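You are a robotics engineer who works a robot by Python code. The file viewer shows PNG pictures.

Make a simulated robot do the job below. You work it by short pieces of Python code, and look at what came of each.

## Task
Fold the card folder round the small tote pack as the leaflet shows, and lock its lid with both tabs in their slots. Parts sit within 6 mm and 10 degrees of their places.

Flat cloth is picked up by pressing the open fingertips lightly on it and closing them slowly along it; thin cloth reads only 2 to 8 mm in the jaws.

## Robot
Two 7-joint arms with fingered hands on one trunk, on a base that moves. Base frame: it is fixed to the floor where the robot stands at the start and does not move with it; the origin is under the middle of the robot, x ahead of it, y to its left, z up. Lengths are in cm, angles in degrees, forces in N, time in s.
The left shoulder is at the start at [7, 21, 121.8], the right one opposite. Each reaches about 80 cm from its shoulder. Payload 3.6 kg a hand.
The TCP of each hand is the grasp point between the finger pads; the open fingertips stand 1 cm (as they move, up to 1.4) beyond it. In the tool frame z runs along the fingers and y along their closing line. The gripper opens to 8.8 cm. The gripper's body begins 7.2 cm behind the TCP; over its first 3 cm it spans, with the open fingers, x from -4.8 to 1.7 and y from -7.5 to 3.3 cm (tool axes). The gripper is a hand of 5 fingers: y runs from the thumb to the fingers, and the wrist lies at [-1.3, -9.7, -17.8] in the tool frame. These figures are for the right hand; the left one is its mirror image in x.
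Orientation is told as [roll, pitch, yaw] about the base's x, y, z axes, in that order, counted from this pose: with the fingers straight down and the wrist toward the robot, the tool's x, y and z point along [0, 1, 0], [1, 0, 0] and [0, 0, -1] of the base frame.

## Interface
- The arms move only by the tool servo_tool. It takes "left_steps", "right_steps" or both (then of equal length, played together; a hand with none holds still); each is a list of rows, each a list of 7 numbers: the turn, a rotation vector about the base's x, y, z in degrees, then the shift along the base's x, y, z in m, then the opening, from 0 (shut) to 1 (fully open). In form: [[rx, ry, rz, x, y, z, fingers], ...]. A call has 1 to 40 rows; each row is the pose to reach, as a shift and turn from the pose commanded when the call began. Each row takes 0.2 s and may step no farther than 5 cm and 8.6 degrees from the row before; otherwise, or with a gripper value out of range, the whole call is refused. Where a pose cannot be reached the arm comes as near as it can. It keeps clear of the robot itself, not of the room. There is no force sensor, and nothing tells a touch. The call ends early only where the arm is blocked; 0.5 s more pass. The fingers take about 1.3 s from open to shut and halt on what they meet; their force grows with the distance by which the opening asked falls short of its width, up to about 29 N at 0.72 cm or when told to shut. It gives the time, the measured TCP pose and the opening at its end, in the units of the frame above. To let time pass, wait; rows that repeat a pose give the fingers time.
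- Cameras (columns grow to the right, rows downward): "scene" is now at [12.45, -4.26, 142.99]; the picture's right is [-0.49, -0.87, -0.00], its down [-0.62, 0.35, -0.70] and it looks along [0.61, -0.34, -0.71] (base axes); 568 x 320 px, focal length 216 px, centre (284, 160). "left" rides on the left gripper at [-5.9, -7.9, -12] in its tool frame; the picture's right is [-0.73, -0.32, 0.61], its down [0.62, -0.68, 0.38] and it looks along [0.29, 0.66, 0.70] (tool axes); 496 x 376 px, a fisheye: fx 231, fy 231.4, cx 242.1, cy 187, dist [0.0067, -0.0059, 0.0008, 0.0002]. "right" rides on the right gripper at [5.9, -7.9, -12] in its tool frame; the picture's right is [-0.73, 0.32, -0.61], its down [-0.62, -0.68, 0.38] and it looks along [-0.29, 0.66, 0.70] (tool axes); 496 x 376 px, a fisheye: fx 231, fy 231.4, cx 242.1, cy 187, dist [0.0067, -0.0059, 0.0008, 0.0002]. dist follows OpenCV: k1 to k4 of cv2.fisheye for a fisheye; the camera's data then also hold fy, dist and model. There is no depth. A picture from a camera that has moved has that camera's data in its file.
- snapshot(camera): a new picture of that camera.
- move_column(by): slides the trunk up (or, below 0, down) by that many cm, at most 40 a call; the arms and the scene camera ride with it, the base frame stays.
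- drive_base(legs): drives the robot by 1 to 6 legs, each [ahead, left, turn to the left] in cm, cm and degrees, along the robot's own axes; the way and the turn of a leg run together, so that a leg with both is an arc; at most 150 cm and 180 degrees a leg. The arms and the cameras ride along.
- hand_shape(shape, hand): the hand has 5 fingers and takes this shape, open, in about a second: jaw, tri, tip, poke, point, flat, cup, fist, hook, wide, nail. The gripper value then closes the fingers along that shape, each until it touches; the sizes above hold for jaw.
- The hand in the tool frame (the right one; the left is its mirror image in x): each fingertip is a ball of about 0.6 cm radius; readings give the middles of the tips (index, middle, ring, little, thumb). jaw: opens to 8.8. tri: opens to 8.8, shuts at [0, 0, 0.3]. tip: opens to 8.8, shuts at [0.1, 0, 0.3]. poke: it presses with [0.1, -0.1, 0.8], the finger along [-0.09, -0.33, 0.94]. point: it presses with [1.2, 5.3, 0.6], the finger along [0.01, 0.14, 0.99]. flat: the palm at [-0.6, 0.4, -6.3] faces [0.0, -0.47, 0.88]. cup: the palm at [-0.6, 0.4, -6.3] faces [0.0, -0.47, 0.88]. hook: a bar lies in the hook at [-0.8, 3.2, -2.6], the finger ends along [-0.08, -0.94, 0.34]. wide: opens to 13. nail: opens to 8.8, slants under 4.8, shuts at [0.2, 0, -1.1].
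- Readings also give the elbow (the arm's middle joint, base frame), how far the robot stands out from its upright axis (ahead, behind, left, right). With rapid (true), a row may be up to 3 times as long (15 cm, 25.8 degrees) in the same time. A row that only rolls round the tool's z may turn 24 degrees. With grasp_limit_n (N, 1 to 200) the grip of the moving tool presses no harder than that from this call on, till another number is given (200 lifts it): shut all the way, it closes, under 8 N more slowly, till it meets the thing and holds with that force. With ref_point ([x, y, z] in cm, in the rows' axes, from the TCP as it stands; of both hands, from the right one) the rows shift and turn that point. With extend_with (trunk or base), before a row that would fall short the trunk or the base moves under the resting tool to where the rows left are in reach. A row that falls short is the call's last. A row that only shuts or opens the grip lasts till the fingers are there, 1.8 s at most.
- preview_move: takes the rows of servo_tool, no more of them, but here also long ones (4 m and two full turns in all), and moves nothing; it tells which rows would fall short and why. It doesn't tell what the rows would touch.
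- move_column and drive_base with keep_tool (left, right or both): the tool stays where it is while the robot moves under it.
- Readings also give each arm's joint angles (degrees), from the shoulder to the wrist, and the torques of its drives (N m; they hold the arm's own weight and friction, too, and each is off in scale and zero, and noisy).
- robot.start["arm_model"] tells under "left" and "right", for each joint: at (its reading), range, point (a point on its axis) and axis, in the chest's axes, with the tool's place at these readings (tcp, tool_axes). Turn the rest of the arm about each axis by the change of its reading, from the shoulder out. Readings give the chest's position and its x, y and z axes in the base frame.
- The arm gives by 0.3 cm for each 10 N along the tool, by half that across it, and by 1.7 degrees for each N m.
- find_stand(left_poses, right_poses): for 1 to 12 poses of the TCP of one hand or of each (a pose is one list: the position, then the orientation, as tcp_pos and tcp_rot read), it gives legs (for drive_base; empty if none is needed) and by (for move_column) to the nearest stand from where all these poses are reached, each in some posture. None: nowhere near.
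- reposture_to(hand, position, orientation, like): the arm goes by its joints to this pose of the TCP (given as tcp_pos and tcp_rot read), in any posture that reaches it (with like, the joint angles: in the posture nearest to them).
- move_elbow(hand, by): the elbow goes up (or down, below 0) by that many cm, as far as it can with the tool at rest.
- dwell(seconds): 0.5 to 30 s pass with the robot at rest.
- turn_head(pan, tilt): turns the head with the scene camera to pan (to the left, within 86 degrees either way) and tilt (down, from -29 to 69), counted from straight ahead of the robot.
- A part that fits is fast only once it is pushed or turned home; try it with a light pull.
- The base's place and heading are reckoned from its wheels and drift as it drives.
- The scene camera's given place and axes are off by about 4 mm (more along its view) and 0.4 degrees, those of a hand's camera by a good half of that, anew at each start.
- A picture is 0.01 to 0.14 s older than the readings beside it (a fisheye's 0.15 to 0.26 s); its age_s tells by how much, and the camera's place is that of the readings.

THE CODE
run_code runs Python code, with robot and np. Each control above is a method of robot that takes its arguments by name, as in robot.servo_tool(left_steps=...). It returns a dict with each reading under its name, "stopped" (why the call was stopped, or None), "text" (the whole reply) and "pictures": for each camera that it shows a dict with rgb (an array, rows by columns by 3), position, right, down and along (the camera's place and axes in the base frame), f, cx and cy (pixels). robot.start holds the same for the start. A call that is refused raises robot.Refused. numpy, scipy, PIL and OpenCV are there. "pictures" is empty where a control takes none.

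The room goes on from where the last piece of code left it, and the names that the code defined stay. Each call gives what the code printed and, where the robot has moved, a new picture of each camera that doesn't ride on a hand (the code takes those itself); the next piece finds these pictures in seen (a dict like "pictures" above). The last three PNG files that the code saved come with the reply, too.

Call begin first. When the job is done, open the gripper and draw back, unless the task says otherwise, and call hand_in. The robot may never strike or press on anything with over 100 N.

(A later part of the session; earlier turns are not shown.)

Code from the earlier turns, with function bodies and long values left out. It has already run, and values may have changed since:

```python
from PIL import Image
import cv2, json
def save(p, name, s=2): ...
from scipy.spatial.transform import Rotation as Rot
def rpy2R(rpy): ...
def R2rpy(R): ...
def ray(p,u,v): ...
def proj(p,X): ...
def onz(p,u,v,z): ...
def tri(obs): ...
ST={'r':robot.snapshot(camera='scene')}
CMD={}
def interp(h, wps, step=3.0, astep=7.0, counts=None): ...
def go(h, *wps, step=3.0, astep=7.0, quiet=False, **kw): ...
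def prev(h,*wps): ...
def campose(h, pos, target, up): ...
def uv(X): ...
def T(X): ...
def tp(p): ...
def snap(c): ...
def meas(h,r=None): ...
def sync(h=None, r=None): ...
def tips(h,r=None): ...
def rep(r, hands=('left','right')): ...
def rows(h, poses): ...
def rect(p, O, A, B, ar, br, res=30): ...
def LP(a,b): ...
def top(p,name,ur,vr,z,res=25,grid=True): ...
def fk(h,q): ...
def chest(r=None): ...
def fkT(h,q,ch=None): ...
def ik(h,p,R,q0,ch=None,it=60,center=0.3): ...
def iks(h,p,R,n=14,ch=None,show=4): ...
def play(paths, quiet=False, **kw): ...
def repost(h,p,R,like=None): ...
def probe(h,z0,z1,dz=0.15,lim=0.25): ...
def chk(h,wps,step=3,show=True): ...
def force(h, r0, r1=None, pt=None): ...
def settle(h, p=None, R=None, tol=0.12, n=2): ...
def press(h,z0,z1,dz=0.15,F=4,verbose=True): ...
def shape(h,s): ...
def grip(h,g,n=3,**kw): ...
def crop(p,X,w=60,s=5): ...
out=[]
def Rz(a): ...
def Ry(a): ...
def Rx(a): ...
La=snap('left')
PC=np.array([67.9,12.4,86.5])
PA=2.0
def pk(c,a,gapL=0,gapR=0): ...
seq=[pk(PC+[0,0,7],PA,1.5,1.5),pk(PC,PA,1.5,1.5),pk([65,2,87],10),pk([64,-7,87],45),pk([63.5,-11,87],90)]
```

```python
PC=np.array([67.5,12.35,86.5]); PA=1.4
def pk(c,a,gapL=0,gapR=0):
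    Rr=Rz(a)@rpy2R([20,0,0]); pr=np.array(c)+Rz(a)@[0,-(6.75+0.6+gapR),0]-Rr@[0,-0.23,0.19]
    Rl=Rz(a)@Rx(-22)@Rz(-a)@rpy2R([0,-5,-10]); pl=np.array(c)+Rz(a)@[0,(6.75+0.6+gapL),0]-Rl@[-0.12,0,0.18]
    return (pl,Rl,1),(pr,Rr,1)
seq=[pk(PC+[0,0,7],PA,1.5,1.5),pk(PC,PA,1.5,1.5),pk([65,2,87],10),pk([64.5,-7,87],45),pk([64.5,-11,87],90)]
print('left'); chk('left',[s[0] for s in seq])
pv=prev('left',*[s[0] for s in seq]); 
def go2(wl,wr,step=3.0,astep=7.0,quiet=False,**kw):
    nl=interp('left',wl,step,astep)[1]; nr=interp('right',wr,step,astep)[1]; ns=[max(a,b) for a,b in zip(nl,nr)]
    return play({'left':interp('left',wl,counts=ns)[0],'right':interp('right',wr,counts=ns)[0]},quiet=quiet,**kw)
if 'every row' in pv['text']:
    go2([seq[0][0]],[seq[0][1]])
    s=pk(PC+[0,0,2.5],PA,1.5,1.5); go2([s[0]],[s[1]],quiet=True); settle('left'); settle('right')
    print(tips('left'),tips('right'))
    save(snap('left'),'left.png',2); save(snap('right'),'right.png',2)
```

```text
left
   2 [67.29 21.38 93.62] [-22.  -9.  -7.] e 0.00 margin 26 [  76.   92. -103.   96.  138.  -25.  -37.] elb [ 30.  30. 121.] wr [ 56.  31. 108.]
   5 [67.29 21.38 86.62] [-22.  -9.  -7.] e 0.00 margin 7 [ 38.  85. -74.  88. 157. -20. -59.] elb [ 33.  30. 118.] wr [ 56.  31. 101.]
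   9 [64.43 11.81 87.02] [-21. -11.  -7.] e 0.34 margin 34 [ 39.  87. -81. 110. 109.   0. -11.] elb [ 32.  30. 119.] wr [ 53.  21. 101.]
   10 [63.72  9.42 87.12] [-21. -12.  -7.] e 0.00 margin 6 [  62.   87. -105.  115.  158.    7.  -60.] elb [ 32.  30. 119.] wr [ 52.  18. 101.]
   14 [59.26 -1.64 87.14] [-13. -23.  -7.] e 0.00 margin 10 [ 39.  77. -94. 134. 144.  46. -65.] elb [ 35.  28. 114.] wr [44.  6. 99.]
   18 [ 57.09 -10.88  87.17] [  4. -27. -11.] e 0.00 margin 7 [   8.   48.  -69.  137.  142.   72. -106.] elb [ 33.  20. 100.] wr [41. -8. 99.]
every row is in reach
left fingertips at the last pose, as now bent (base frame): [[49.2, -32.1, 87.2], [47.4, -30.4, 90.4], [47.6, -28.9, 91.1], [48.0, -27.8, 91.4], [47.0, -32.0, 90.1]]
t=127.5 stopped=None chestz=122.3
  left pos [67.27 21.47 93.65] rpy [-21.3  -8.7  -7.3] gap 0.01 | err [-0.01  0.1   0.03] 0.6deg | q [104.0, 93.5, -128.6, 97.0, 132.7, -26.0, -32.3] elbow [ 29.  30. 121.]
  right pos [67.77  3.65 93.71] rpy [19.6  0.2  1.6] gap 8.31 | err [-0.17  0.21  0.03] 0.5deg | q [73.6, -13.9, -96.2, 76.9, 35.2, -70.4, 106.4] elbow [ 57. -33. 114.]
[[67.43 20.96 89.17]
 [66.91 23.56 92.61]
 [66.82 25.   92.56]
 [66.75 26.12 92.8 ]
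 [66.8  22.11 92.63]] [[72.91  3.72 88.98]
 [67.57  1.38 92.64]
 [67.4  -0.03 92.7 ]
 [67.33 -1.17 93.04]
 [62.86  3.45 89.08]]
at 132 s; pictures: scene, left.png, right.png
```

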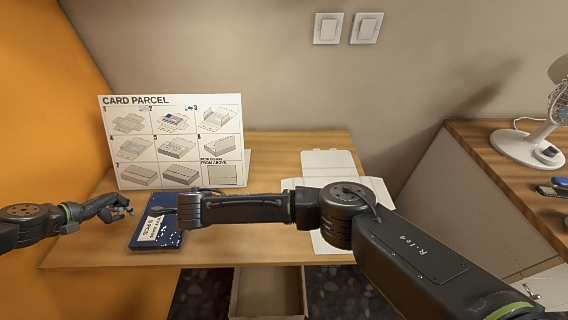

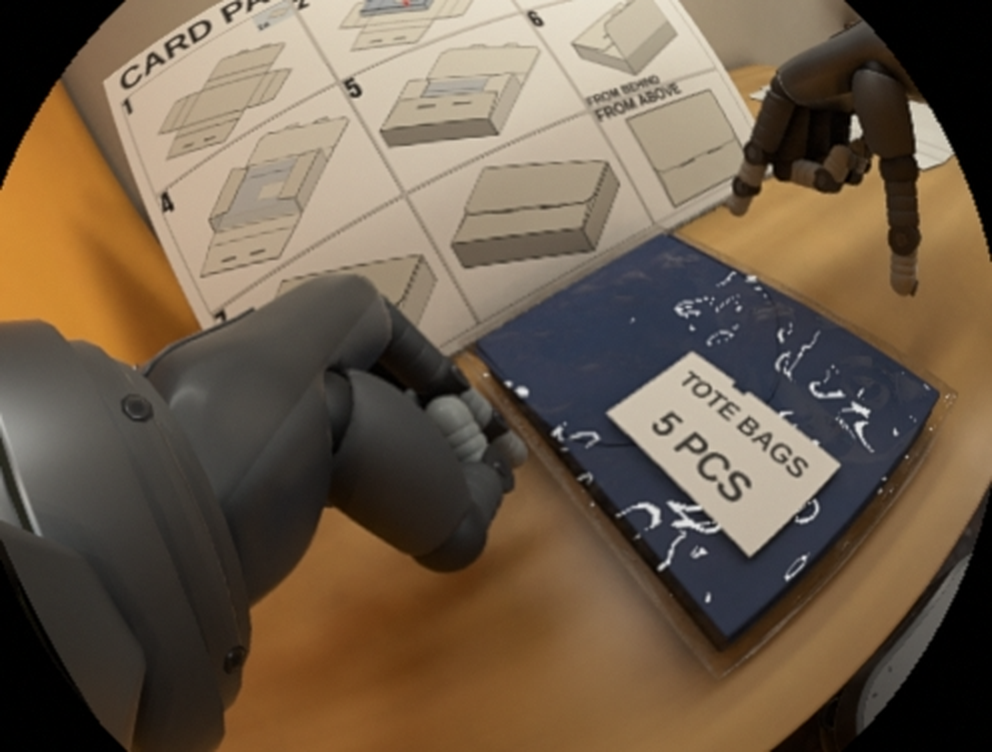

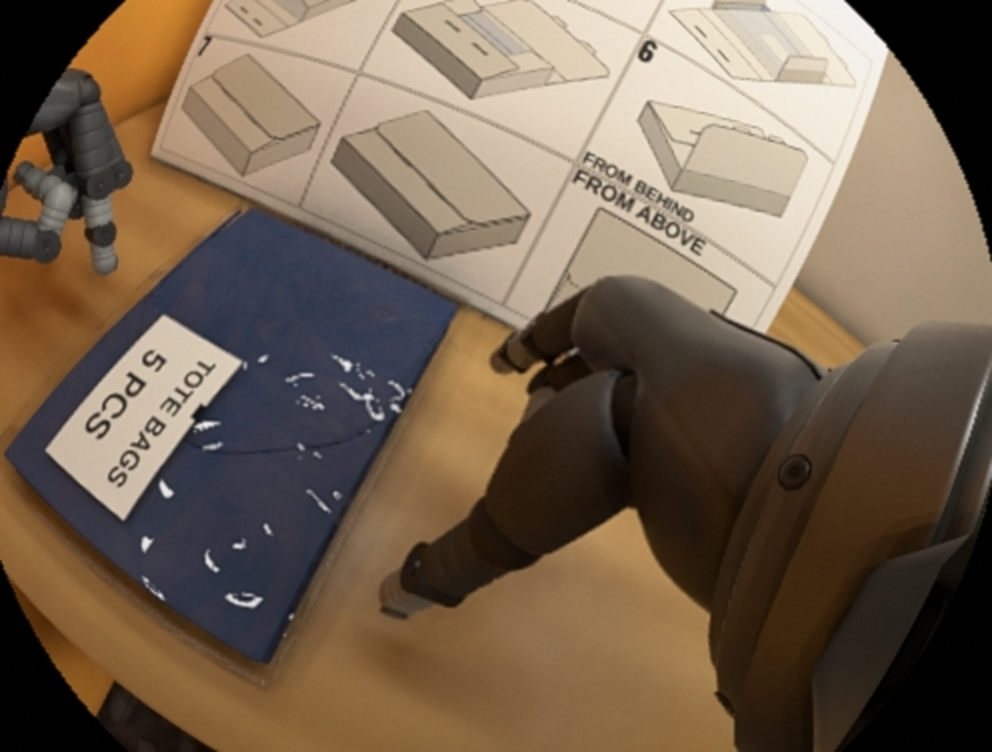

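```python
s=pk(PC,PA,1.0,1.0); r0=go2([s[0]],[s[1]],step=1.5,quiet=True)
for g in np.arange(0.5,-1.3,-0.2):
    s=pk(PC,PA,g,g); r=go2([s[0]],[s[1]],quiet=True)
    fl,fr=force('left',r0),force('right',r0)
    print('g %.1f'%g,fl,fr,tips('left')[0],tips('right')[[0,4]].ravel())
    if (fl[1]-fr[1])/2>9: break
GQ=g
```

```text
g 0.5 [ 0.71  0.28 -0.52] [ 0.38  0.22 -0.33] [67.41 20.   86.52] [73.12  4.7  86.58 63.07  4.41 86.64]
g 0.3 [-0.07  0.33  0.27] [ 0.12 -0.4   0.32] [67.43 19.98 86.53] [73.03  4.85 86.66 62.98  4.56 86.72]
g 0.1 [0.52 1.52 0.11] [ 0.79 -0.95 -1.03] [67.5  19.84 86.53] [73.08  4.92 86.59 63.11  4.48 86.61]
g -0.1 [ 1.14  4.51 -1.78] [ 1.59 -3.5  -1.45] [67.63 19.69 86.63] [73.18  4.92 86.68 63.16  4.5  86.62]
g -0.3 [-0.8  10.13 -0.52] [ 0.38 -9.53  0.06] [67.49 19.7  86.54] [73.06  4.94 86.55 63.18  4.31 86.48]
at 136 s; pictures: scene
```

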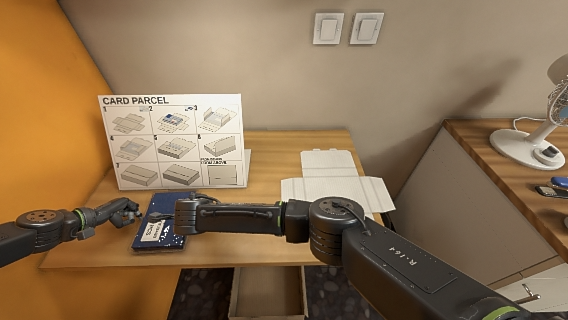

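```python
GQ=-0.45
def carry(c0,a0,c1,a1,n,f=pk,g=None):
    g=GQ if g is None else g
    L=[];R=[]
    for k in range(1,n+1):
        t=k/n; t=0.5*t+0.5*(0.5-0.5*np.cos(np.pi*t))
        s=f(np.array(c0)*(1-t)+np.array(c1)*t,a0*(1-t)+a1*t,g,g); L.append(s[0]); R.append(s[1])
    return play({'left':L,'right':R})
carry(PC,PA,PC+[-0.3,0,0.7],PA,3); print(force('left',r0),force('right',r0))
carry(PC+[-0.3,0,0.7],PA,[65,2,87.2],10,14); print(force('left',r0),force('right',r0))
save(snap('left'),'left.png',2)
```

```text
t=139.7 stopped=None chestz=122.5
  left pos [67.19 19.8  87.35] rpy [-21.8  -9.1  -7.2] gap 0.01 | err [0.16 0.37 0.03] 0.2deg | q [57.2, 86.6, -94.5, 93.3, 159.8, -16.8, -59.6] elbow [ 32.  29. 120.]
  right pos [67.85  4.97 87.49] rpy [19.8 -0.2  1.6] gap 7.25 | err [ 0.25 -0.43  0.11] 0.3deg | q [59.6, -17.3, -92.1, 65.9, 21.9, -66.0, 100.1] elbow [ 53. -31. 108.]
[-1.24 11.92 -0.58] [  1.92 -10.    -2.9 ]
t=143.5 stopped=None chestz=122.3
  left pos [63.91  9.31 87.34] rpy [-21.1 -12.1  -6.8] gap 0.01 | err [0.11 0.33 0.02] 0.1deg | q [68.4, 87.5, -111.5, 116.0, 155.7, 7.3, -57.5] elbow [ 32.  29. 120.]
  right pos [66.7  -5.28 87.42] rpy [19.8 -0.2  9.7] gap 7.24 | err [ 0.27 -0.46  0.04] 0.4deg | q [60.6, 5.3, -92.9, 93.1, 23.2, -65.0, 95.9] elbow [ 55. -43. 107.]
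[-12.93  20.36   8.92] [  4.73 -11.63  -3.58]
at 144 s; pictures: scene, left.png
```

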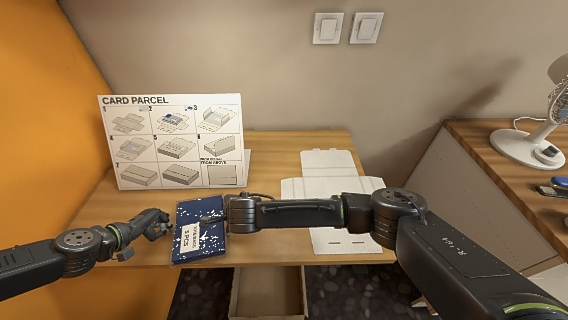

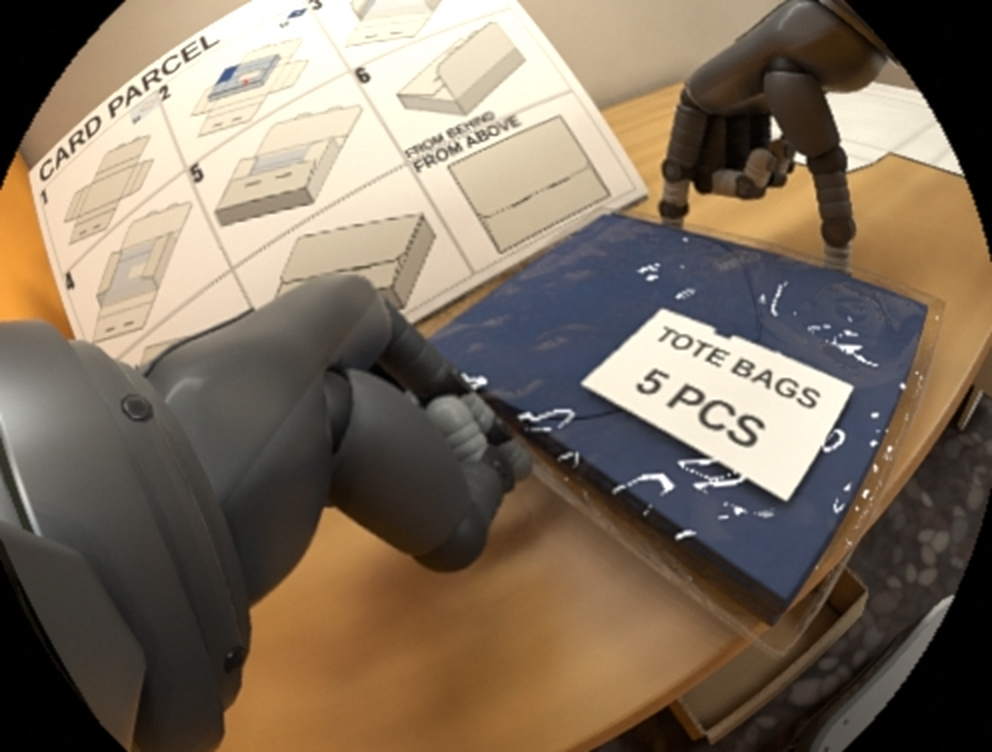

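```python
s=[pk([64.5,-7,87.2],45,GQ,GQ),pk([64.5,-11,87.2],90,GQ,GQ)]
a=prev('left',*[x[0] for x in s]); b=prev('right',*[x[1] for x in s])
if 'every row' in a['text'] and 'every row' in b['text']:
    carry([65,2,87.2],10,[64.5,-7,87.2],45,20)
    save(snap('left'),'left.png',2)
```

```text
every row is in reach
left fingertips at the last pose, as now bent (base frame): [[48.6, -32.0, 87.1], [47.8, -30.4, 90.8], [48.0, -29.0, 91.3], [48.2, -28.0, 91.9], [47.3, -31.6, 90.2]]
every row is in reach
right fingertips at the last pose, as now bent (base frame): [[63.6, -33.2, 87.1], [63.9, -38.3, 91.0], [65.1, -39.1, 91.1], [66.2, -39.6, 91.3], [60.7, -41.7, 87.3]]
t=151.7 stopped=None chestz=122.3
  left pos [59.52 -1.95 87.37] rpy [-13.8 -22.6  -6.5] gap 0.01 | err [-0.06  0.01  0.03] 0.3deg | q [56.2, 76.2, -113.5, 134.8, 142.6, 48.3, -60.2] elbow [ 36.  28. 115.]
  right pos [ 69.97 -12.22  87.5 ] rpy [19.8 -0.1 44.9] gap 7.17 | err [ 0.38 -0.46  0.12] 0.2deg | q [74.4, 17.6, -102.9, 87.0, 69.8, -30.8, 38.7] elbow [ 57. -50. 114.]
at 153 s; pictures: scene, left.png
```

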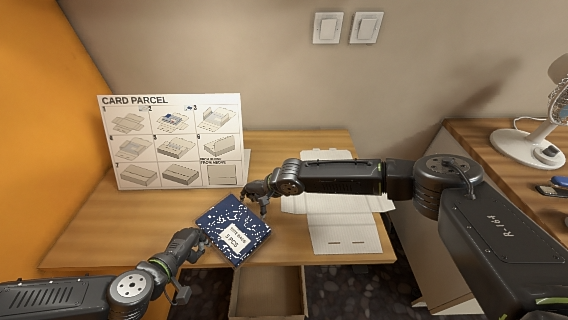

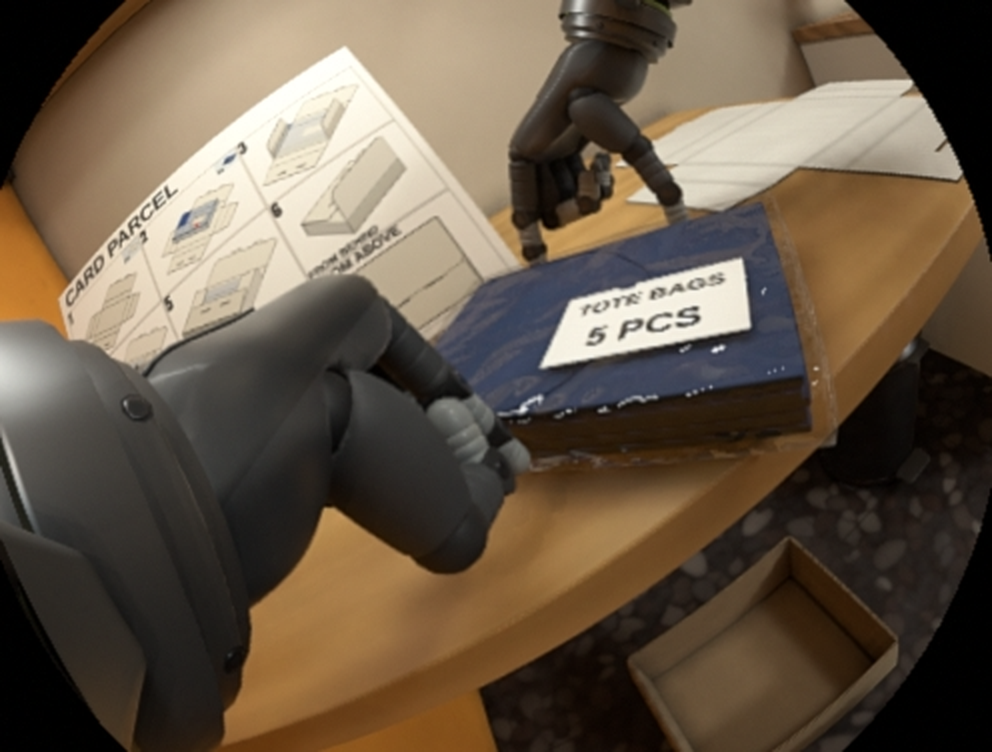

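```python
GQ=-0.55
carry([64.5,-7,87.2],45,[64.5,-10,87.0],91,20)
carry([64.5,-10,87.0],91,[64.5,-10,86.35],91,3)
s=pk([64.5,-10,86.4],91,1.0,1.0); go2([s[0]],[s[1]],step=0.5,quiet=True)
s=pk([64.5,-10,93],91,1.5,1.0); go2([s[0]],[s[1]],step=2)
save(snap('left'),'left.png',2)
```

```text
t=159.2 stopped=None chestz=122.4
  left pos [ 57.45 -10.15  87.4 ] rpy [  4.  -26.7 -11.1] gap 0.01 | err [-0.19 -0.15  0.23] 0.5deg | q [33.4, 53.0, -96.1, 138.0, 144.1, 81.3, -91.2] elbow [ 40.  21. 105.]
  right pos [71.87 -9.61 87.33] rpy [20.  -0.1 90.9] gap 7.4 | err [0.51 0.04 0.15] 0.1deg | q [68.4, -6.6, -85.5, 35.7, 114.3, -68.0, -54.5] elbow [ 57. -37. 111.]
t=160.8 stopped=None chestz=122.2
  left pos [ 57.33 -10.22  86.84] rpy [  4.  -26.8 -11.2] gap 0.01 | err [-0.31 -0.22  0.32] 0.6deg | q [27.5, 52.9, -90.4, 137.0, 142.9, 78.8, -93.5] elbow [ 38.  22. 104.]
  right pos [72.03 -9.71 86.93] rpy [19.9  0.  91. ] gap 7.26 | err [ 0.67 -0.06  0.4 ] 0.1deg | q [68.2, -7.8, -85.4, 33.1, 114.3, -68.5, -55.9] elbow [ 57. -36. 111.]
TROUBLE None ['left hand out of reach, approached as far as the arm can: row 3 (row 3: joint 4 at its end (1 is at the shoulder); short by 1.5 cm and 0.0 degrees)']
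t=164.2 stopped=None chestz=122.2
  left pos [ 56.09 -10.06  90.09] rpy [  4.2 -26.8 -11.1] gap 0.01 | err [ 0.5  -0.02 -3.08] 0.4deg | q [13.4, 53.2, -75.2, 144.1, 142.5, 78.0, -104.4] elbow [ 34.  22. 102.]
  right pos [72.99 -9.64 91.6 ] rpy [20.2 -0.1 91. ] gap 8.11 | err [ 0.08 -0.01 -1.58] 0.2deg | q [74.0, -6.3, -88.1, 36.3, 119.6, -70.2, -52.5] elbow [ 57. -37. 114.]
Traceback (most recent call last):
  File "code32", line 6, in <module>
    s=pk([64.5,-10,93],91,1.5,1.0); go2([s[0]],[s[1]],step=2)
                                    ~~~^^^^^^^^^^^^^^^^^^^^^^
  File "code28", line 12, in go2
    return play({'left':interp('left',wl,counts=ns)[0],'right':interp('right',wr,counts=ns)[0]},quiet=quiet,**kw)
  File "code18", line 14, in play
    raise RuntimeError('move did not finish')
RuntimeError: move did not finish
at 165 s; pictures: scene
```

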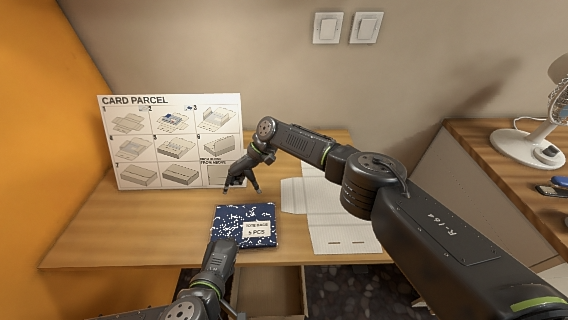

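```python
go2([([62,-4,96],rpy2R([-5,-15,-10]),1),([66,4,100],rpy2R([-20,-5,-5]),1)],[([72,-14,98],rpy2R([20,0,80]),1),([67,-24,100],rpy2R([20,0,15]),1)])
r=robot.drive_base(legs=[[1.0,-14,0]]); ST['r']=r
r=robot.dwell(seconds=1.0); ST['r']=r; sync(); rep(r)
print(T(list(r['robot x, y, heading'][:2])+[0]), r['robot x, y, heading'])
iks('left',[64.5,0,87],rpy2R([-20,0,0])); iks('left',[76.6,-28.8,87],rpy2R([-20,0,0]));
```

```text
TROUBLE None ['left hand out of reach, approached as far as the arm can: row 1 (row 1: joint 4 at its end (1 is at the shoulder); short by 2.4 cm and 3.0 degrees)']
t=168.1 stopped=None chestz=122.2
  left pos [ 56.19 -10.07  89.96] rpy [  4.1 -27.  -11.1] gap 0.01 | err [ -9.81 -14.07 -10.04] 31.8deg | q [13.6, 53.3, -75.0, 143.8, 142.8, 77.7, -104.2] elbow [ 34.  22. 102.]
  right pos [ 72.66 -10.82  93.25] rpy [20.2 -0.1 88.5] gap 8.11 | err [ 5.66 13.18 -6.75] 73.5deg | q [75.3, 0.1, -88.2, 47.9, 118.5, -67.0, -45.1] elbow [ 58. -40. 114.]
Traceback (most recent call last):
  File "code33", line 2, in <module>
    go2([([62,-4,96],rpy2R([-5,-15,-10]),1),([66,4,100],rpy2R([-20,-5,-5]),1)],[([72,-14,98],rpy2R([20,0,80]),1),([67,-24,100],rpy2R([20,0,15]),1)])
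    ~~~^^^^^^^^^^^^^^^^^^^^^^^^^^^^^^^^^^^^^^^^^^^^^^^^^^^^^^^^^^^^^^^^^^^^^^^^^^^^^^^^^^^^^^^^^^^^^^^^^^^^^^^^^^^^^^^^^^^^^^^^^^^^^^^^^^^^^^^^^^^^^
  File "code28", line 12, in go2
    return play({'left':interp('left',wl,counts=ns)[0],'right':interp('right',wr,counts=ns)[0]},quiet=quiet,**kw)
  File "code18", line 14, in play
    raise RuntimeError('move did not finish')
RuntimeError: move did not finish
at 168 s; pictures: scene
```

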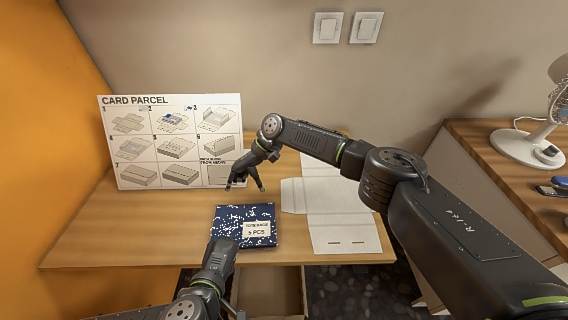

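```python
go('right',([72,-16,98],rpy2R([20,0,80]),1),([67,-26,100],rpy2R([20,0,15]),1))
W=[([63,-9,92],None,1),([68,-2,97],rpy2R([-5,-15,-10]),1),([66,6,100],rpy2R([-20,-5,-5]),1)]
pv=prev('left',*W)
if 'every row' in pv['text']:
    go('left',*W)
    r=robot.drive_base(legs=[[1.0,-14,0]]); ST['r']=r
    r=robot.dwell(seconds=1.0); ST['r']=r; sync(); rep(r)
    print(T(list(r['robot x, y, heading'][:2])+[0]), r['robot x, y, heading'])
    iks('left',[64.5,0,87],rpy2R([-20,0,0])); print(); iks('left',[76.6,-28.8,87],rpy2R([-20,0,0]));
```

```text
t=174.3 stopped=None chestz=122.3
  right pos [ 67.09 -25.82  99.9 ] rpy [20.1 -0.3 14.6] gap 8.11 | err [ 0.09  0.18 -0.1 ] 0.5deg | q [92.6, 45.8, -105.1, 126.5, 48.3, -50.5, 89.1] elbow [ 52. -63. 123.]
left hand would fall short: row 2, 3 (row 2: joint 5 at its end (1 is at the shoulder); short by 8.8 cm and 13.0 degrees; another posture of the arm reaches the last pose; with extend_with the robot looks for a place from which the rows are in reach)
left fingertips at the last pose, as now bent (base frame): [[63.4, -19.7, 99.8], [63.9, -17.3, 103.4], [64.3, -15.9, 103.6], [64.7, -14.8, 103.8], [63.2, -18.6, 103.3]]
at 175 s; pictures: scene
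```

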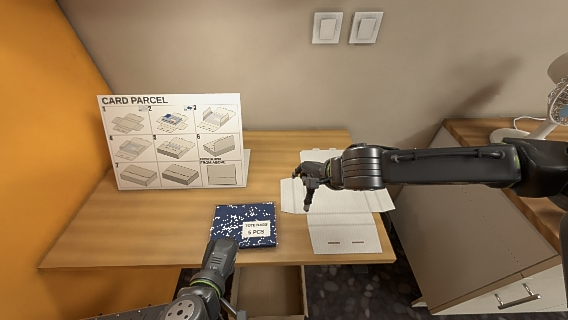

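```python
W=[([63,-9,92],None,1),([70,-9,101],None,1)]
pv=prev('left',*W)
if 'every row' in pv['text']:
    go('left',*W)
    r=robot.drive_base(legs=[[1.0,-14,0]]); ST['r']=r
    r=robot.dwell(seconds=1.0); ST['r']=r; sync(); rep(r)
    print(T(list(r['robot x, y, heading'][:2])+[0]), r['robot x, y, heading'])
    iks('left',[64.5,0,87],rpy2R([-20,0,0])); print(); iks('left',[76.6,-28.8,87],rpy2R([-20,0,0]));
    print(); iks('left',[66,-6,100],rpy2R([-20,0,0]))
```

```text
left hand would fall short: row 2 (row 2: joint 5 at its end (1 is at the shoulder); short by 8.9 cm and 0.0 degrees; another posture of the arm reaches the last pose; with extend_with the robot looks for a place from which the rows are in reach)
left fingertips at the last pose, as now bent (base frame): [[61.6, -35.1, 100.8], [60.0, -33.3, 104.4], [60.2, -31.9, 105.0], [60.4, -30.9, 105.5], [59.6, -34.5, 103.9]]
at 177 s; pictures: scene
```

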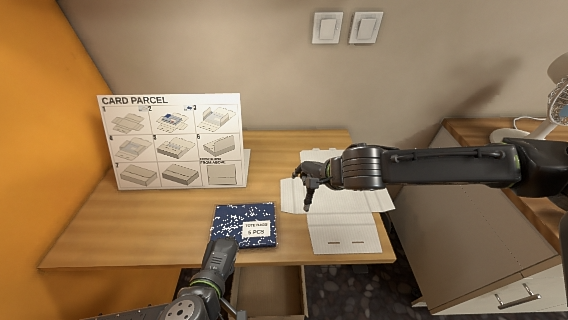

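```python
r=robot.move_column(by=14); ST['r']=r
r=robot.drive_base(legs=[[1.0,-14,0]]); ST['r']=r
r=robot.dwell(seconds=1.0); ST['r']=r; sync(); rep(r)
print(T(list(r['robot x, y, heading'][:2])+[0]), r['robot x, y, heading'])
ch=chest(); ch2=(ch[0]-[0,0,14],ch[1])
iks('left',[64.5,0,87],rpy2R([-20,0,0]),ch=ch2); print(); iks('left',[76.6,-28.8,87],rpy2R([-20,0,0]),ch=ch2);
print(); iks('left',[66,-6,110],rpy2R([-20,0,0]));
```

```text
t=185.1 stopped=None chestz=136.3
  left pos [ 57.26 -24.3  103.92] rpy [  4.2 -26.9 -11.3] gap 0.01 | err [0. 0. 0.] 0.0deg | q [13.0, 53.3, -74.3, 143.8, 142.8, 77.4, -104.5] elbow [ 35.   8. 116.]
  right pos [ 67.93 -40.25 113.98] rpy [19.9 -0.2 14.7] gap 8.11 | err [0. 0. 0.] 0.0deg | q [92.8, 45.5, -105.3, 126.5, 48.2, -50.7, 89.3] elbow [ 53. -77. 137.]
[ 22.36 -36.03   0.  ] [7.02, -41.82, -22.8]
   q [  39.   89.  -76.  111. -114.   15. -139.] margin 33 elbow [ 32.  16. 120.] wrist [ 55.   7. 103.]
   q [-23.  54.  13. 111.  66. -50.  13.] margin 31 elbow [ 26.  10. 105.] wrist [ 55.   7. 103.]
   q [ -19.   88.  -17.  111. -112.   17. -142.] margin 30 elbow [ 32.  16. 119.] wrist [ 55.   7. 103.]
   q [-45. 100.   0. 111.  40.  -6.  74.] margin 21 elbow [ 36.  15. 124.] wrist [ 55.   7. 103.]

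   q [ 48.  39. -70. 102.  30. -55.  74.] margin 26 elbow [ 49.   2. 106.] wrist [ 67. -22. 103.]
   q [  57.   40.  -83.  102. -149.   51.  -98.] margin 15 elbow [ 51.   3. 109.] wrist [ 67. -22. 103.]
   q [ 24.  23. -36. 102.  23. -67.  47.] margin 14 elbow [44. -5. 97.] wrist [ 67. -22. 103.]

   q [ -24.   86.    5.  125. -117.   37. -129.] margin 19 elbow [ 32.  16. 134.] wrist [ 56.   1. 126.]
   q [  56.   90.  -76.  125. -118.   33. -126.] margin 19 elbow [ 33.  16. 135.] wrist [ 56.   1. 126.]
   q [-23. 103.  -5. 125.  55. -22.  69.] margin 19 elbow [ 35.  15. 141.] wrist [ 56.   1. 126.]
   q [-17.  74.   6. 125.  63. -49.  42.] margin 19 elbow [ 30.  15. 127.] wrist [ 56.   1. 126.]
at 185 s; pictures: scene
```

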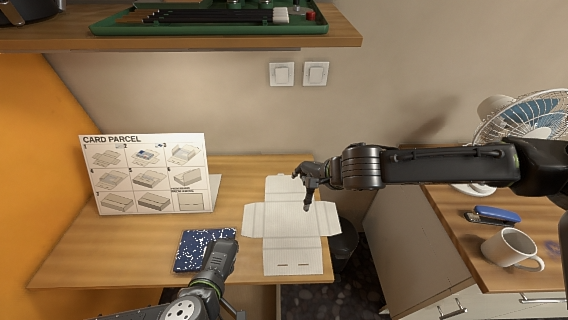

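```python
repost('left',[68,-16,112],rpy2R([-20,0,0]),like=[30,55,-50,120,35,-45,70])
shape('left','tip')
r=robot.move_column(by=-14); ST['r']=r
r=robot.dwell(seconds=0.6); ST['r']=r; sync()
go2([([66,-2,97],rpy2R([-20,0,0]),1)],[([70,-49,97],rpy2R([20,0,0]),1)])
La=snap('left'); Ra=snap('right'); Sa=snap('scene')
top(La,'a.png',(54,76),(-23,3),87.8,res=35)
top(Ra,'b.png',(54,100),(-58,-18),85.25,res=25);
```

```text
t=190.3 stopped=None chestz=136.3
  left pos [ 68.04 -15.98 111.98] rpy [-20.1   0.    0.4] gap 0.01 | err [ 0.04  0.02 -0.02] 0.4deg | q [32.8, 69.6, -43.1, 131.0, 49.5, -59.1, 65.5] elbow [ 39.  13. 127.]
t=196.9 stopped=None chestz=122.7
  left pos [65.95 -2.05 96.92] rpy [-20.3   0.    0. ] gap 8.14 | err [-0.05 -0.05 -0.08] 0.3deg | q [21.8, 96.7, -45.1, 120.6, 77.1, -25.6, 40.0] elbow [ 31.  15. 125.]
  right pos [ 70.07 -49.14  96.97] rpy [20.2  0.1 -0.3] gap 8.11 | err [ 0.07 -0.14 -0.03] 0.4deg | q [86.8, 57.7, -106.2, 126.3, 39.6, -50.9, 94.9] elbow [ 48. -82. 121.]
at 199 s; pictures: scene, a.png, b.png
```

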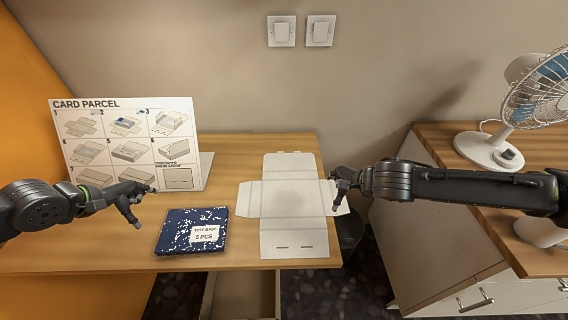

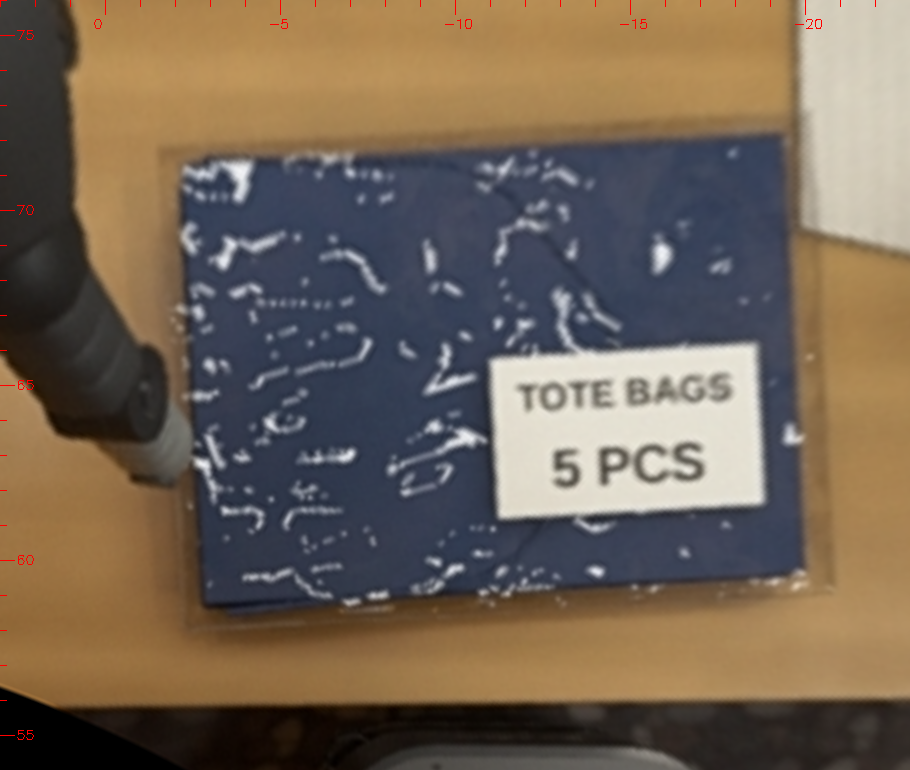

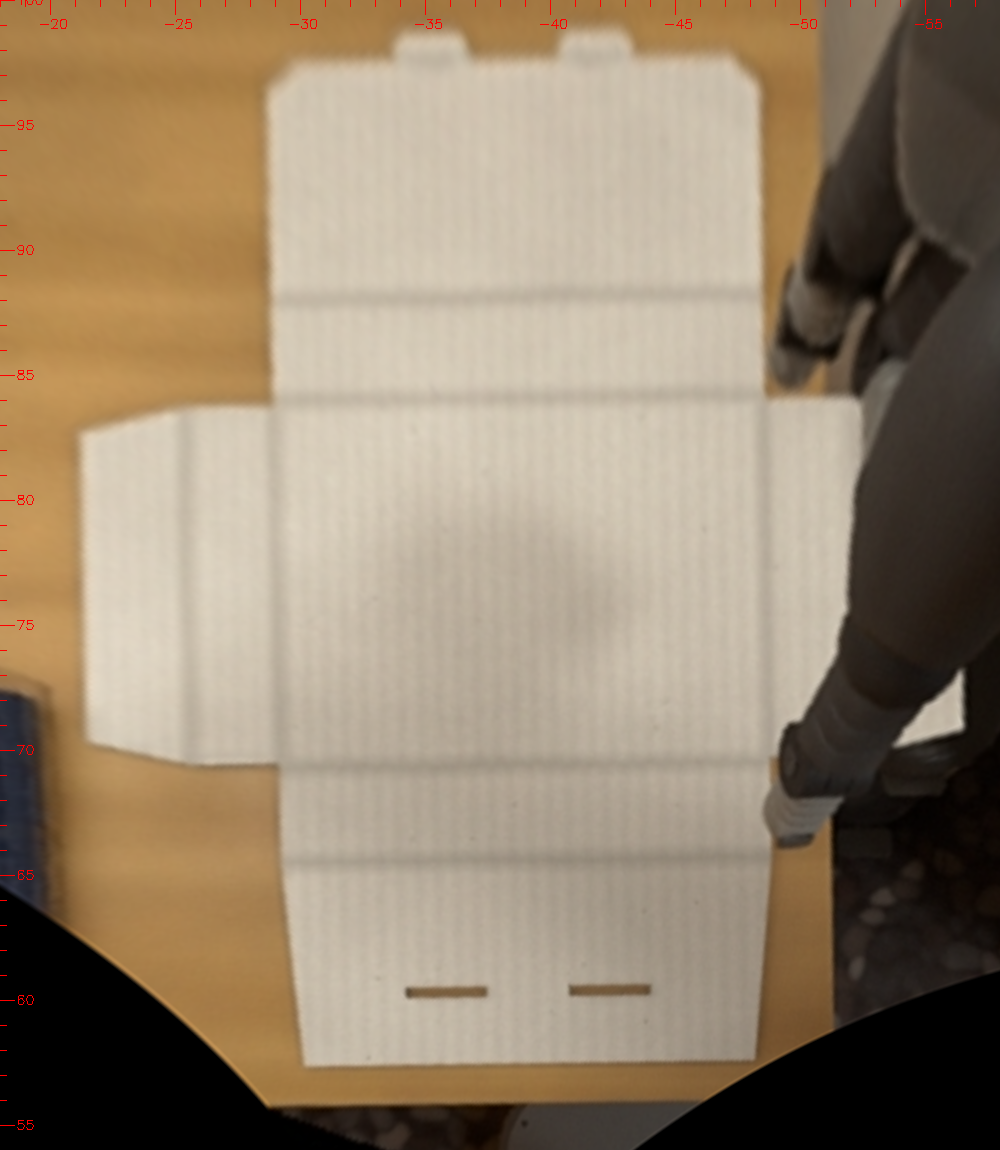

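```python
def pk2(c,a,gapL=0,gapR=0):
    Rr=Rz(a)@rpy2R([20,0,0]); pr=np.array(c)+Rz(a)@[0,-(9.3+0.6+gapR),0]-Rr@[0,-0.1,0.25]
    Rl=Rz(a)@rpy2R([-20,0,0]); pl=np.array(c)+Rz(a)@[0,(9.3+0.6+gapL),0]-Rl@[0,-0.1,0.25]
    return (pl,Rl,0.85),(pr,Rr,0.85)
PC=np.array([65.4,-11.2,86.6]); PA=2.9; FC=np.array([76.72,-38.8,86.75]); FA=0.7
seq=[pk2(PC+[0,0,7],PA,1.2,1.2),pk2(PC,PA,1.2,1.2),pk2(PC+[0,0,2],PA),pk2(FC+[0,0,2],FA),pk2(FC,FA)]
a=prev('left',*[x[0] for x in seq]); b=prev('right',*[x[1] for x in seq])
if 'every row' in a['text'] and 'every row' in b['text']:
    go2([seq[0][0]],[seq[0][1]],quiet=True)
    s=pk2(PC+[0,0,2.5],PA,1.2,1.2); go2([s[0]],[s[1]],quiet=True); settle('left'); settle('right')
    s=pk2(PC,PA,0.9,0.9); r0=go2([s[0]],[s[1]],step=1.5)
    for g in np.arange(0.5,-1.3,-0.2):
        s=pk2(PC,PA,g,g); r=go2([s[0]],[s[1]],quiet=True)
        fl,fr=force('left',r0),force('right',r0)
        print('g %.1f'%g,fl,fr,tips('left')[[0,4]].ravel(),tips('right')[[0,4]].ravel())
        if (fl[1]-fr[1])/2>10: break
    GQ=g
    save(snap('left'),'left.png',2)
```

```text
every row is in reach
left fingertips at the last pose, as now bent (base frame): [[64.5, -57.6, 86.8], [60.5, -53.7, 90.4], [60.8, -52.2, 90.6], [61.1, -51.2, 90.8], [55.3, -53.9, 86.9]]
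every row is in reach
right fingertips at the last pose, as now bent (base frame): [[57.3, -76.2, 86.8], [51.6, -76.3, 90.5], [50.8, -77.5, 90.6], [50.3, -78.5, 90.8], [48.0, -72.6, 86.9]]
t=208.6 stopped=None chestz=122.7
  left pos [64.78 -0.49 86.67] rpy [-20.2   0.1   3.1] gap 7.22 | err [-0.17 -0.16 -0.16] 0.3deg | q [16.2, 88.0, -53.9, 112.1, 52.7, -16.0, 55.6] elbow [ 32.  15. 120.]
  right pos [ 66.   -22.02  86.96] rpy [19.7 -0.   3. ] gap 7.6 | err [-0.05  0.04  0.13] 0.3deg | q [70.3, 6.0, -106.7, 99.4, 24.1, -67.3, 116.6] elbow [ 58. -58. 112.]
g 0.5 [ 1.6  -0.44 -2.3 ] [-0.46  0.24 -0.23] [69.3  -0.55 86.5  60.66 -1.   86.58] [ 69.88 -21.26  86.44  61.6  -21.87  86.66]
g 0.3 [ 1.89  0.05 -1.87] [ 0.01  0.32 -0.53] [69.18 -0.82 86.37 60.54 -1.26 86.45] [ 69.79 -21.03  86.39  61.51 -21.64  86.61]
g 0.1 [ 1.63  1.84 -2.36] [-0.31 -2.32 -0.25] [69.22 -1.05 86.34 60.52 -1.43 86.49] [ 70.2  -20.94  86.4   61.76 -21.48  86.64]
g -0.1 [ 1.42  4.53 -1.62] [ 1.18 -4.   -0.92] [69.41 -1.05 86.53 60.59 -1.46 86.48] [ 69.66 -20.8   86.48  62.8  -21.41  86.39]
g -0.3 [ 1.34  7.53 -2.65] [-0.12 -8.37 -0.03] [66.94 -1.26 86.32 63.34 -1.59 86.51] [ 70.07 -20.86  86.44  61.96 -21.91  86.46]
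g -0.5 [ 0.72  9.21 -1.46] [ 1.04 -8.78 -0.38] [68.34 -1.27 86.1  61.36 -1.51 86.14] [ 69.99 -20.93  86.33  62.15 -21.38  86.4 ]
g -0.7 [ 0.19 15.03  1.27] [  0.9  -13.48   0.59] [67.66 -1.23 86.08 62.48 -1.55 86.19] [ 69.95 -20.94  86.45  62.07 -21.7   86.43]
at 214 s; pictures: scene, left.png
```

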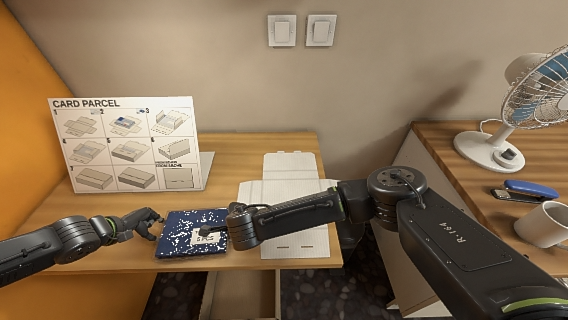

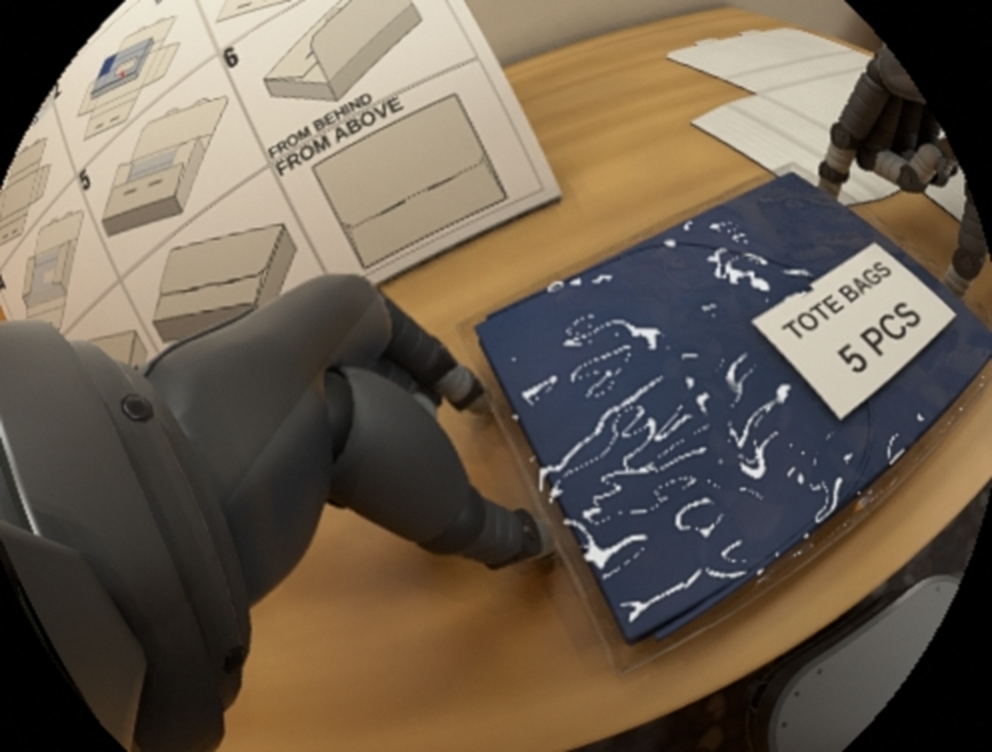

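```python
carry(PC,PA,PC+[0,0,1.8],PA,5,f=pk2)
print(force('left',r0),force('right',r0),tips('left')[[0,4]].ravel(),tips('right')[[0,4]].ravel())
save(snap('left'),'left.png',2); save(snap('right'),'right.png',2)
```

```text
t=215.6 stopped=None chestz=123.0
  left pos [65.04 -1.65 88.34] rpy [-19.5   0.1   3.5] gap 7.51 | err [ 0.01  0.27 -0.29] 0.8deg | q [16.9, 88.9, -52.1, 115.9, 49.4, -20.2, 60.3] elbow [ 33.  16. 121.]
  right pos [ 66.11 -20.77  88.57] rpy [19.7  0.   2.4] gap 7.51 | err [ 0.14 -0.3  -0.06] 0.6deg | q [71.8, 4.0, -105.3, 99.0, 26.5, -69.2, 116.4] elbow [ 58. -57. 113.]
[ 0.77 10.93 -3.12] [  2.33 -10.92  -2.33] [68.89 -1.18 87.8  61.14 -1.54 87.93] [ 70.33 -20.79  88.15  62.1  -21.33  88.15]
at 216 s; pictures: scene, left.png, right.png
```

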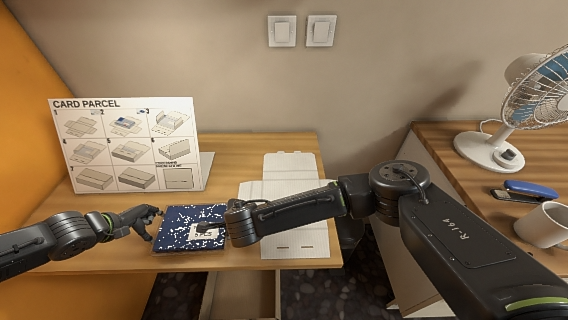

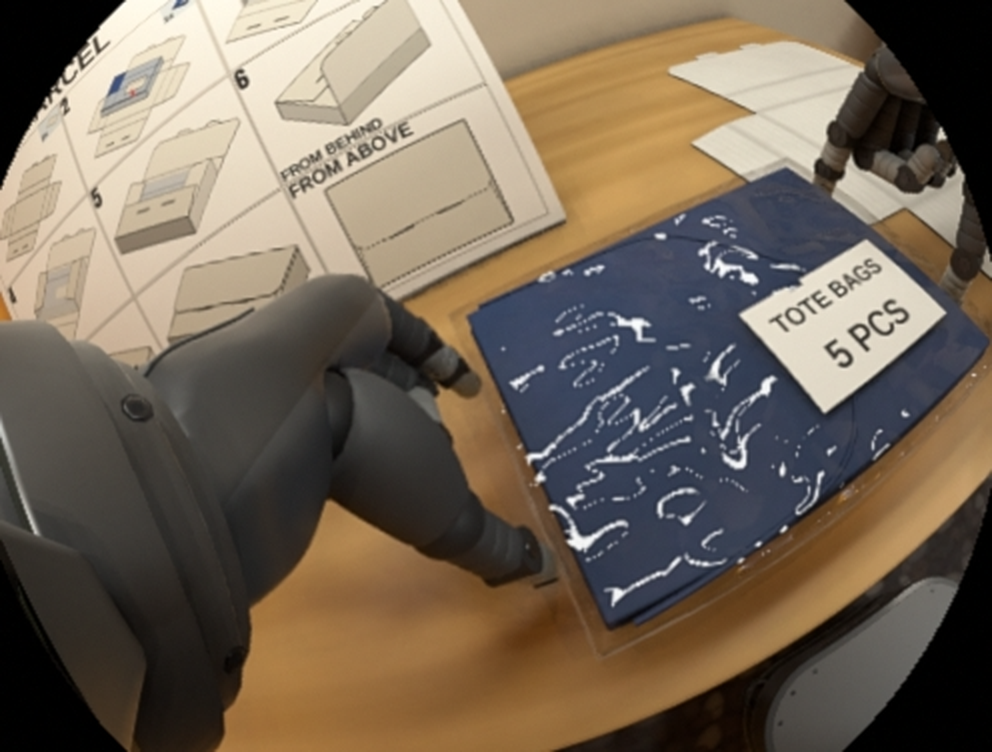

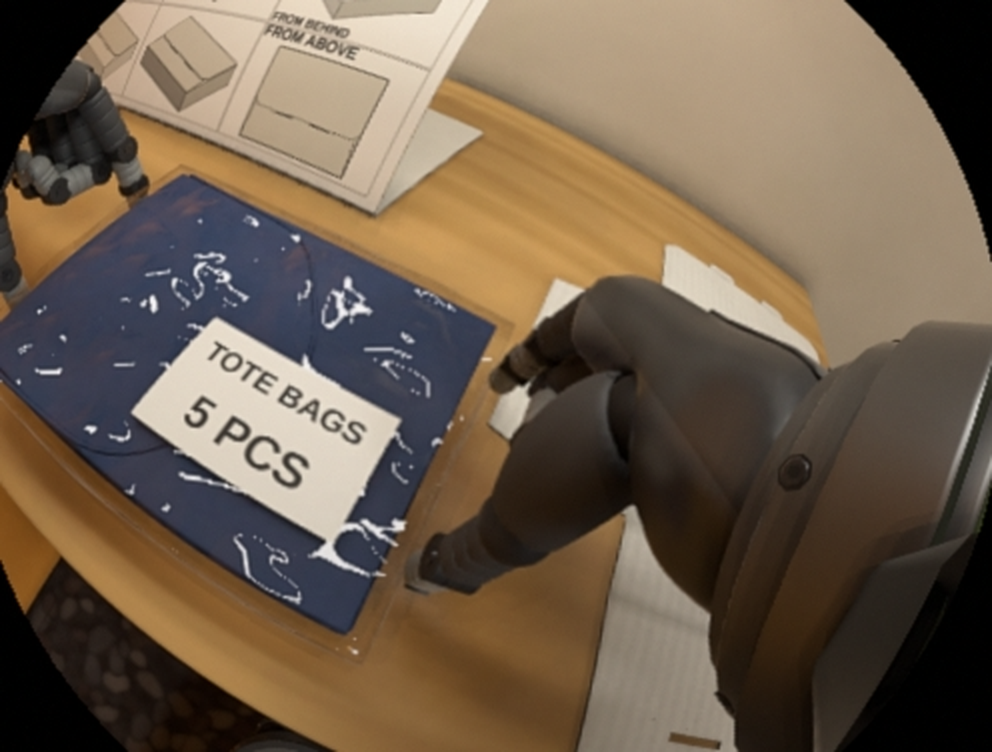

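```python
carry(PC+[0,0,1.8],PA,FC+[0,0,1.6],FA,30,f=pk2)
carry(FC+[0,0,1.6],FA,FC+[0,0,0.7],FA,3,f=pk2)
print(tips('left')[[0,4]].ravel(),tips('right')[[0,4]].ravel())
La=snap('left'); Ra=snap('right'); Sa=snap('scene')
save(La,'left.png',2); save(Ra,'right.png',2)
Image.fromarray(np.vstack([np.hstack([top(p,None,(66,88),(-52,-26),z,res=28) for p in (La,Ra)]) for z in (88.5,85.25)])).save('a.png')
```

```text
t=222.2 stopped=None chestz=123.0
  left pos [ 76.69 -29.31  88.3 ] rpy [-19.6   0.2   1.4] gap 7.22 | err [-0.02  0.2  -0.28] 0.8deg | q [37.8, 33.8, -55.5, 103.3, 27.1, -62.9, 65.6] elbow [ 47.  -0. 103.]
  right pos [ 77.04 -48.52  88.79] rpy [19.5  0.4  0.3] gap 7.21 | err [ 0.11 -0.44  0.21] 0.8deg | q [80.9, 45.3, -111.2, 103.2, 35.6, -37.5, 95.1] elbow [ 52. -77. 119.]
t=223.2 stopped=None chestz=123.0
  left pos [ 76.74 -29.24  87.6 ] rpy [-19.6   0.2   1.4] gap 7.22 | err [ 0.04  0.28 -0.08] 0.8deg | q [37.2, 33.5, -55.6, 102.3, 26.5, -61.8, 65.5] elbow [ 47.  -1. 103.]
  right pos [ 76.97 -48.49  87.88] rpy [19.6  0.4  0.3] gap 7.25 | err [ 0.03 -0.41  0.2 ] 0.7deg | q [79.5, 44.9, -110.9, 102.2, 34.3, -37.1, 95.6] elbow [ 52. -77. 118.]
[ 80.7  -28.93  87.17  72.7  -28.79  87.25] [ 81.17 -48.67  87.43  72.89 -48.86  87.41]
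at 223 s; pictures: scene, left.png, right.png, a.png
```

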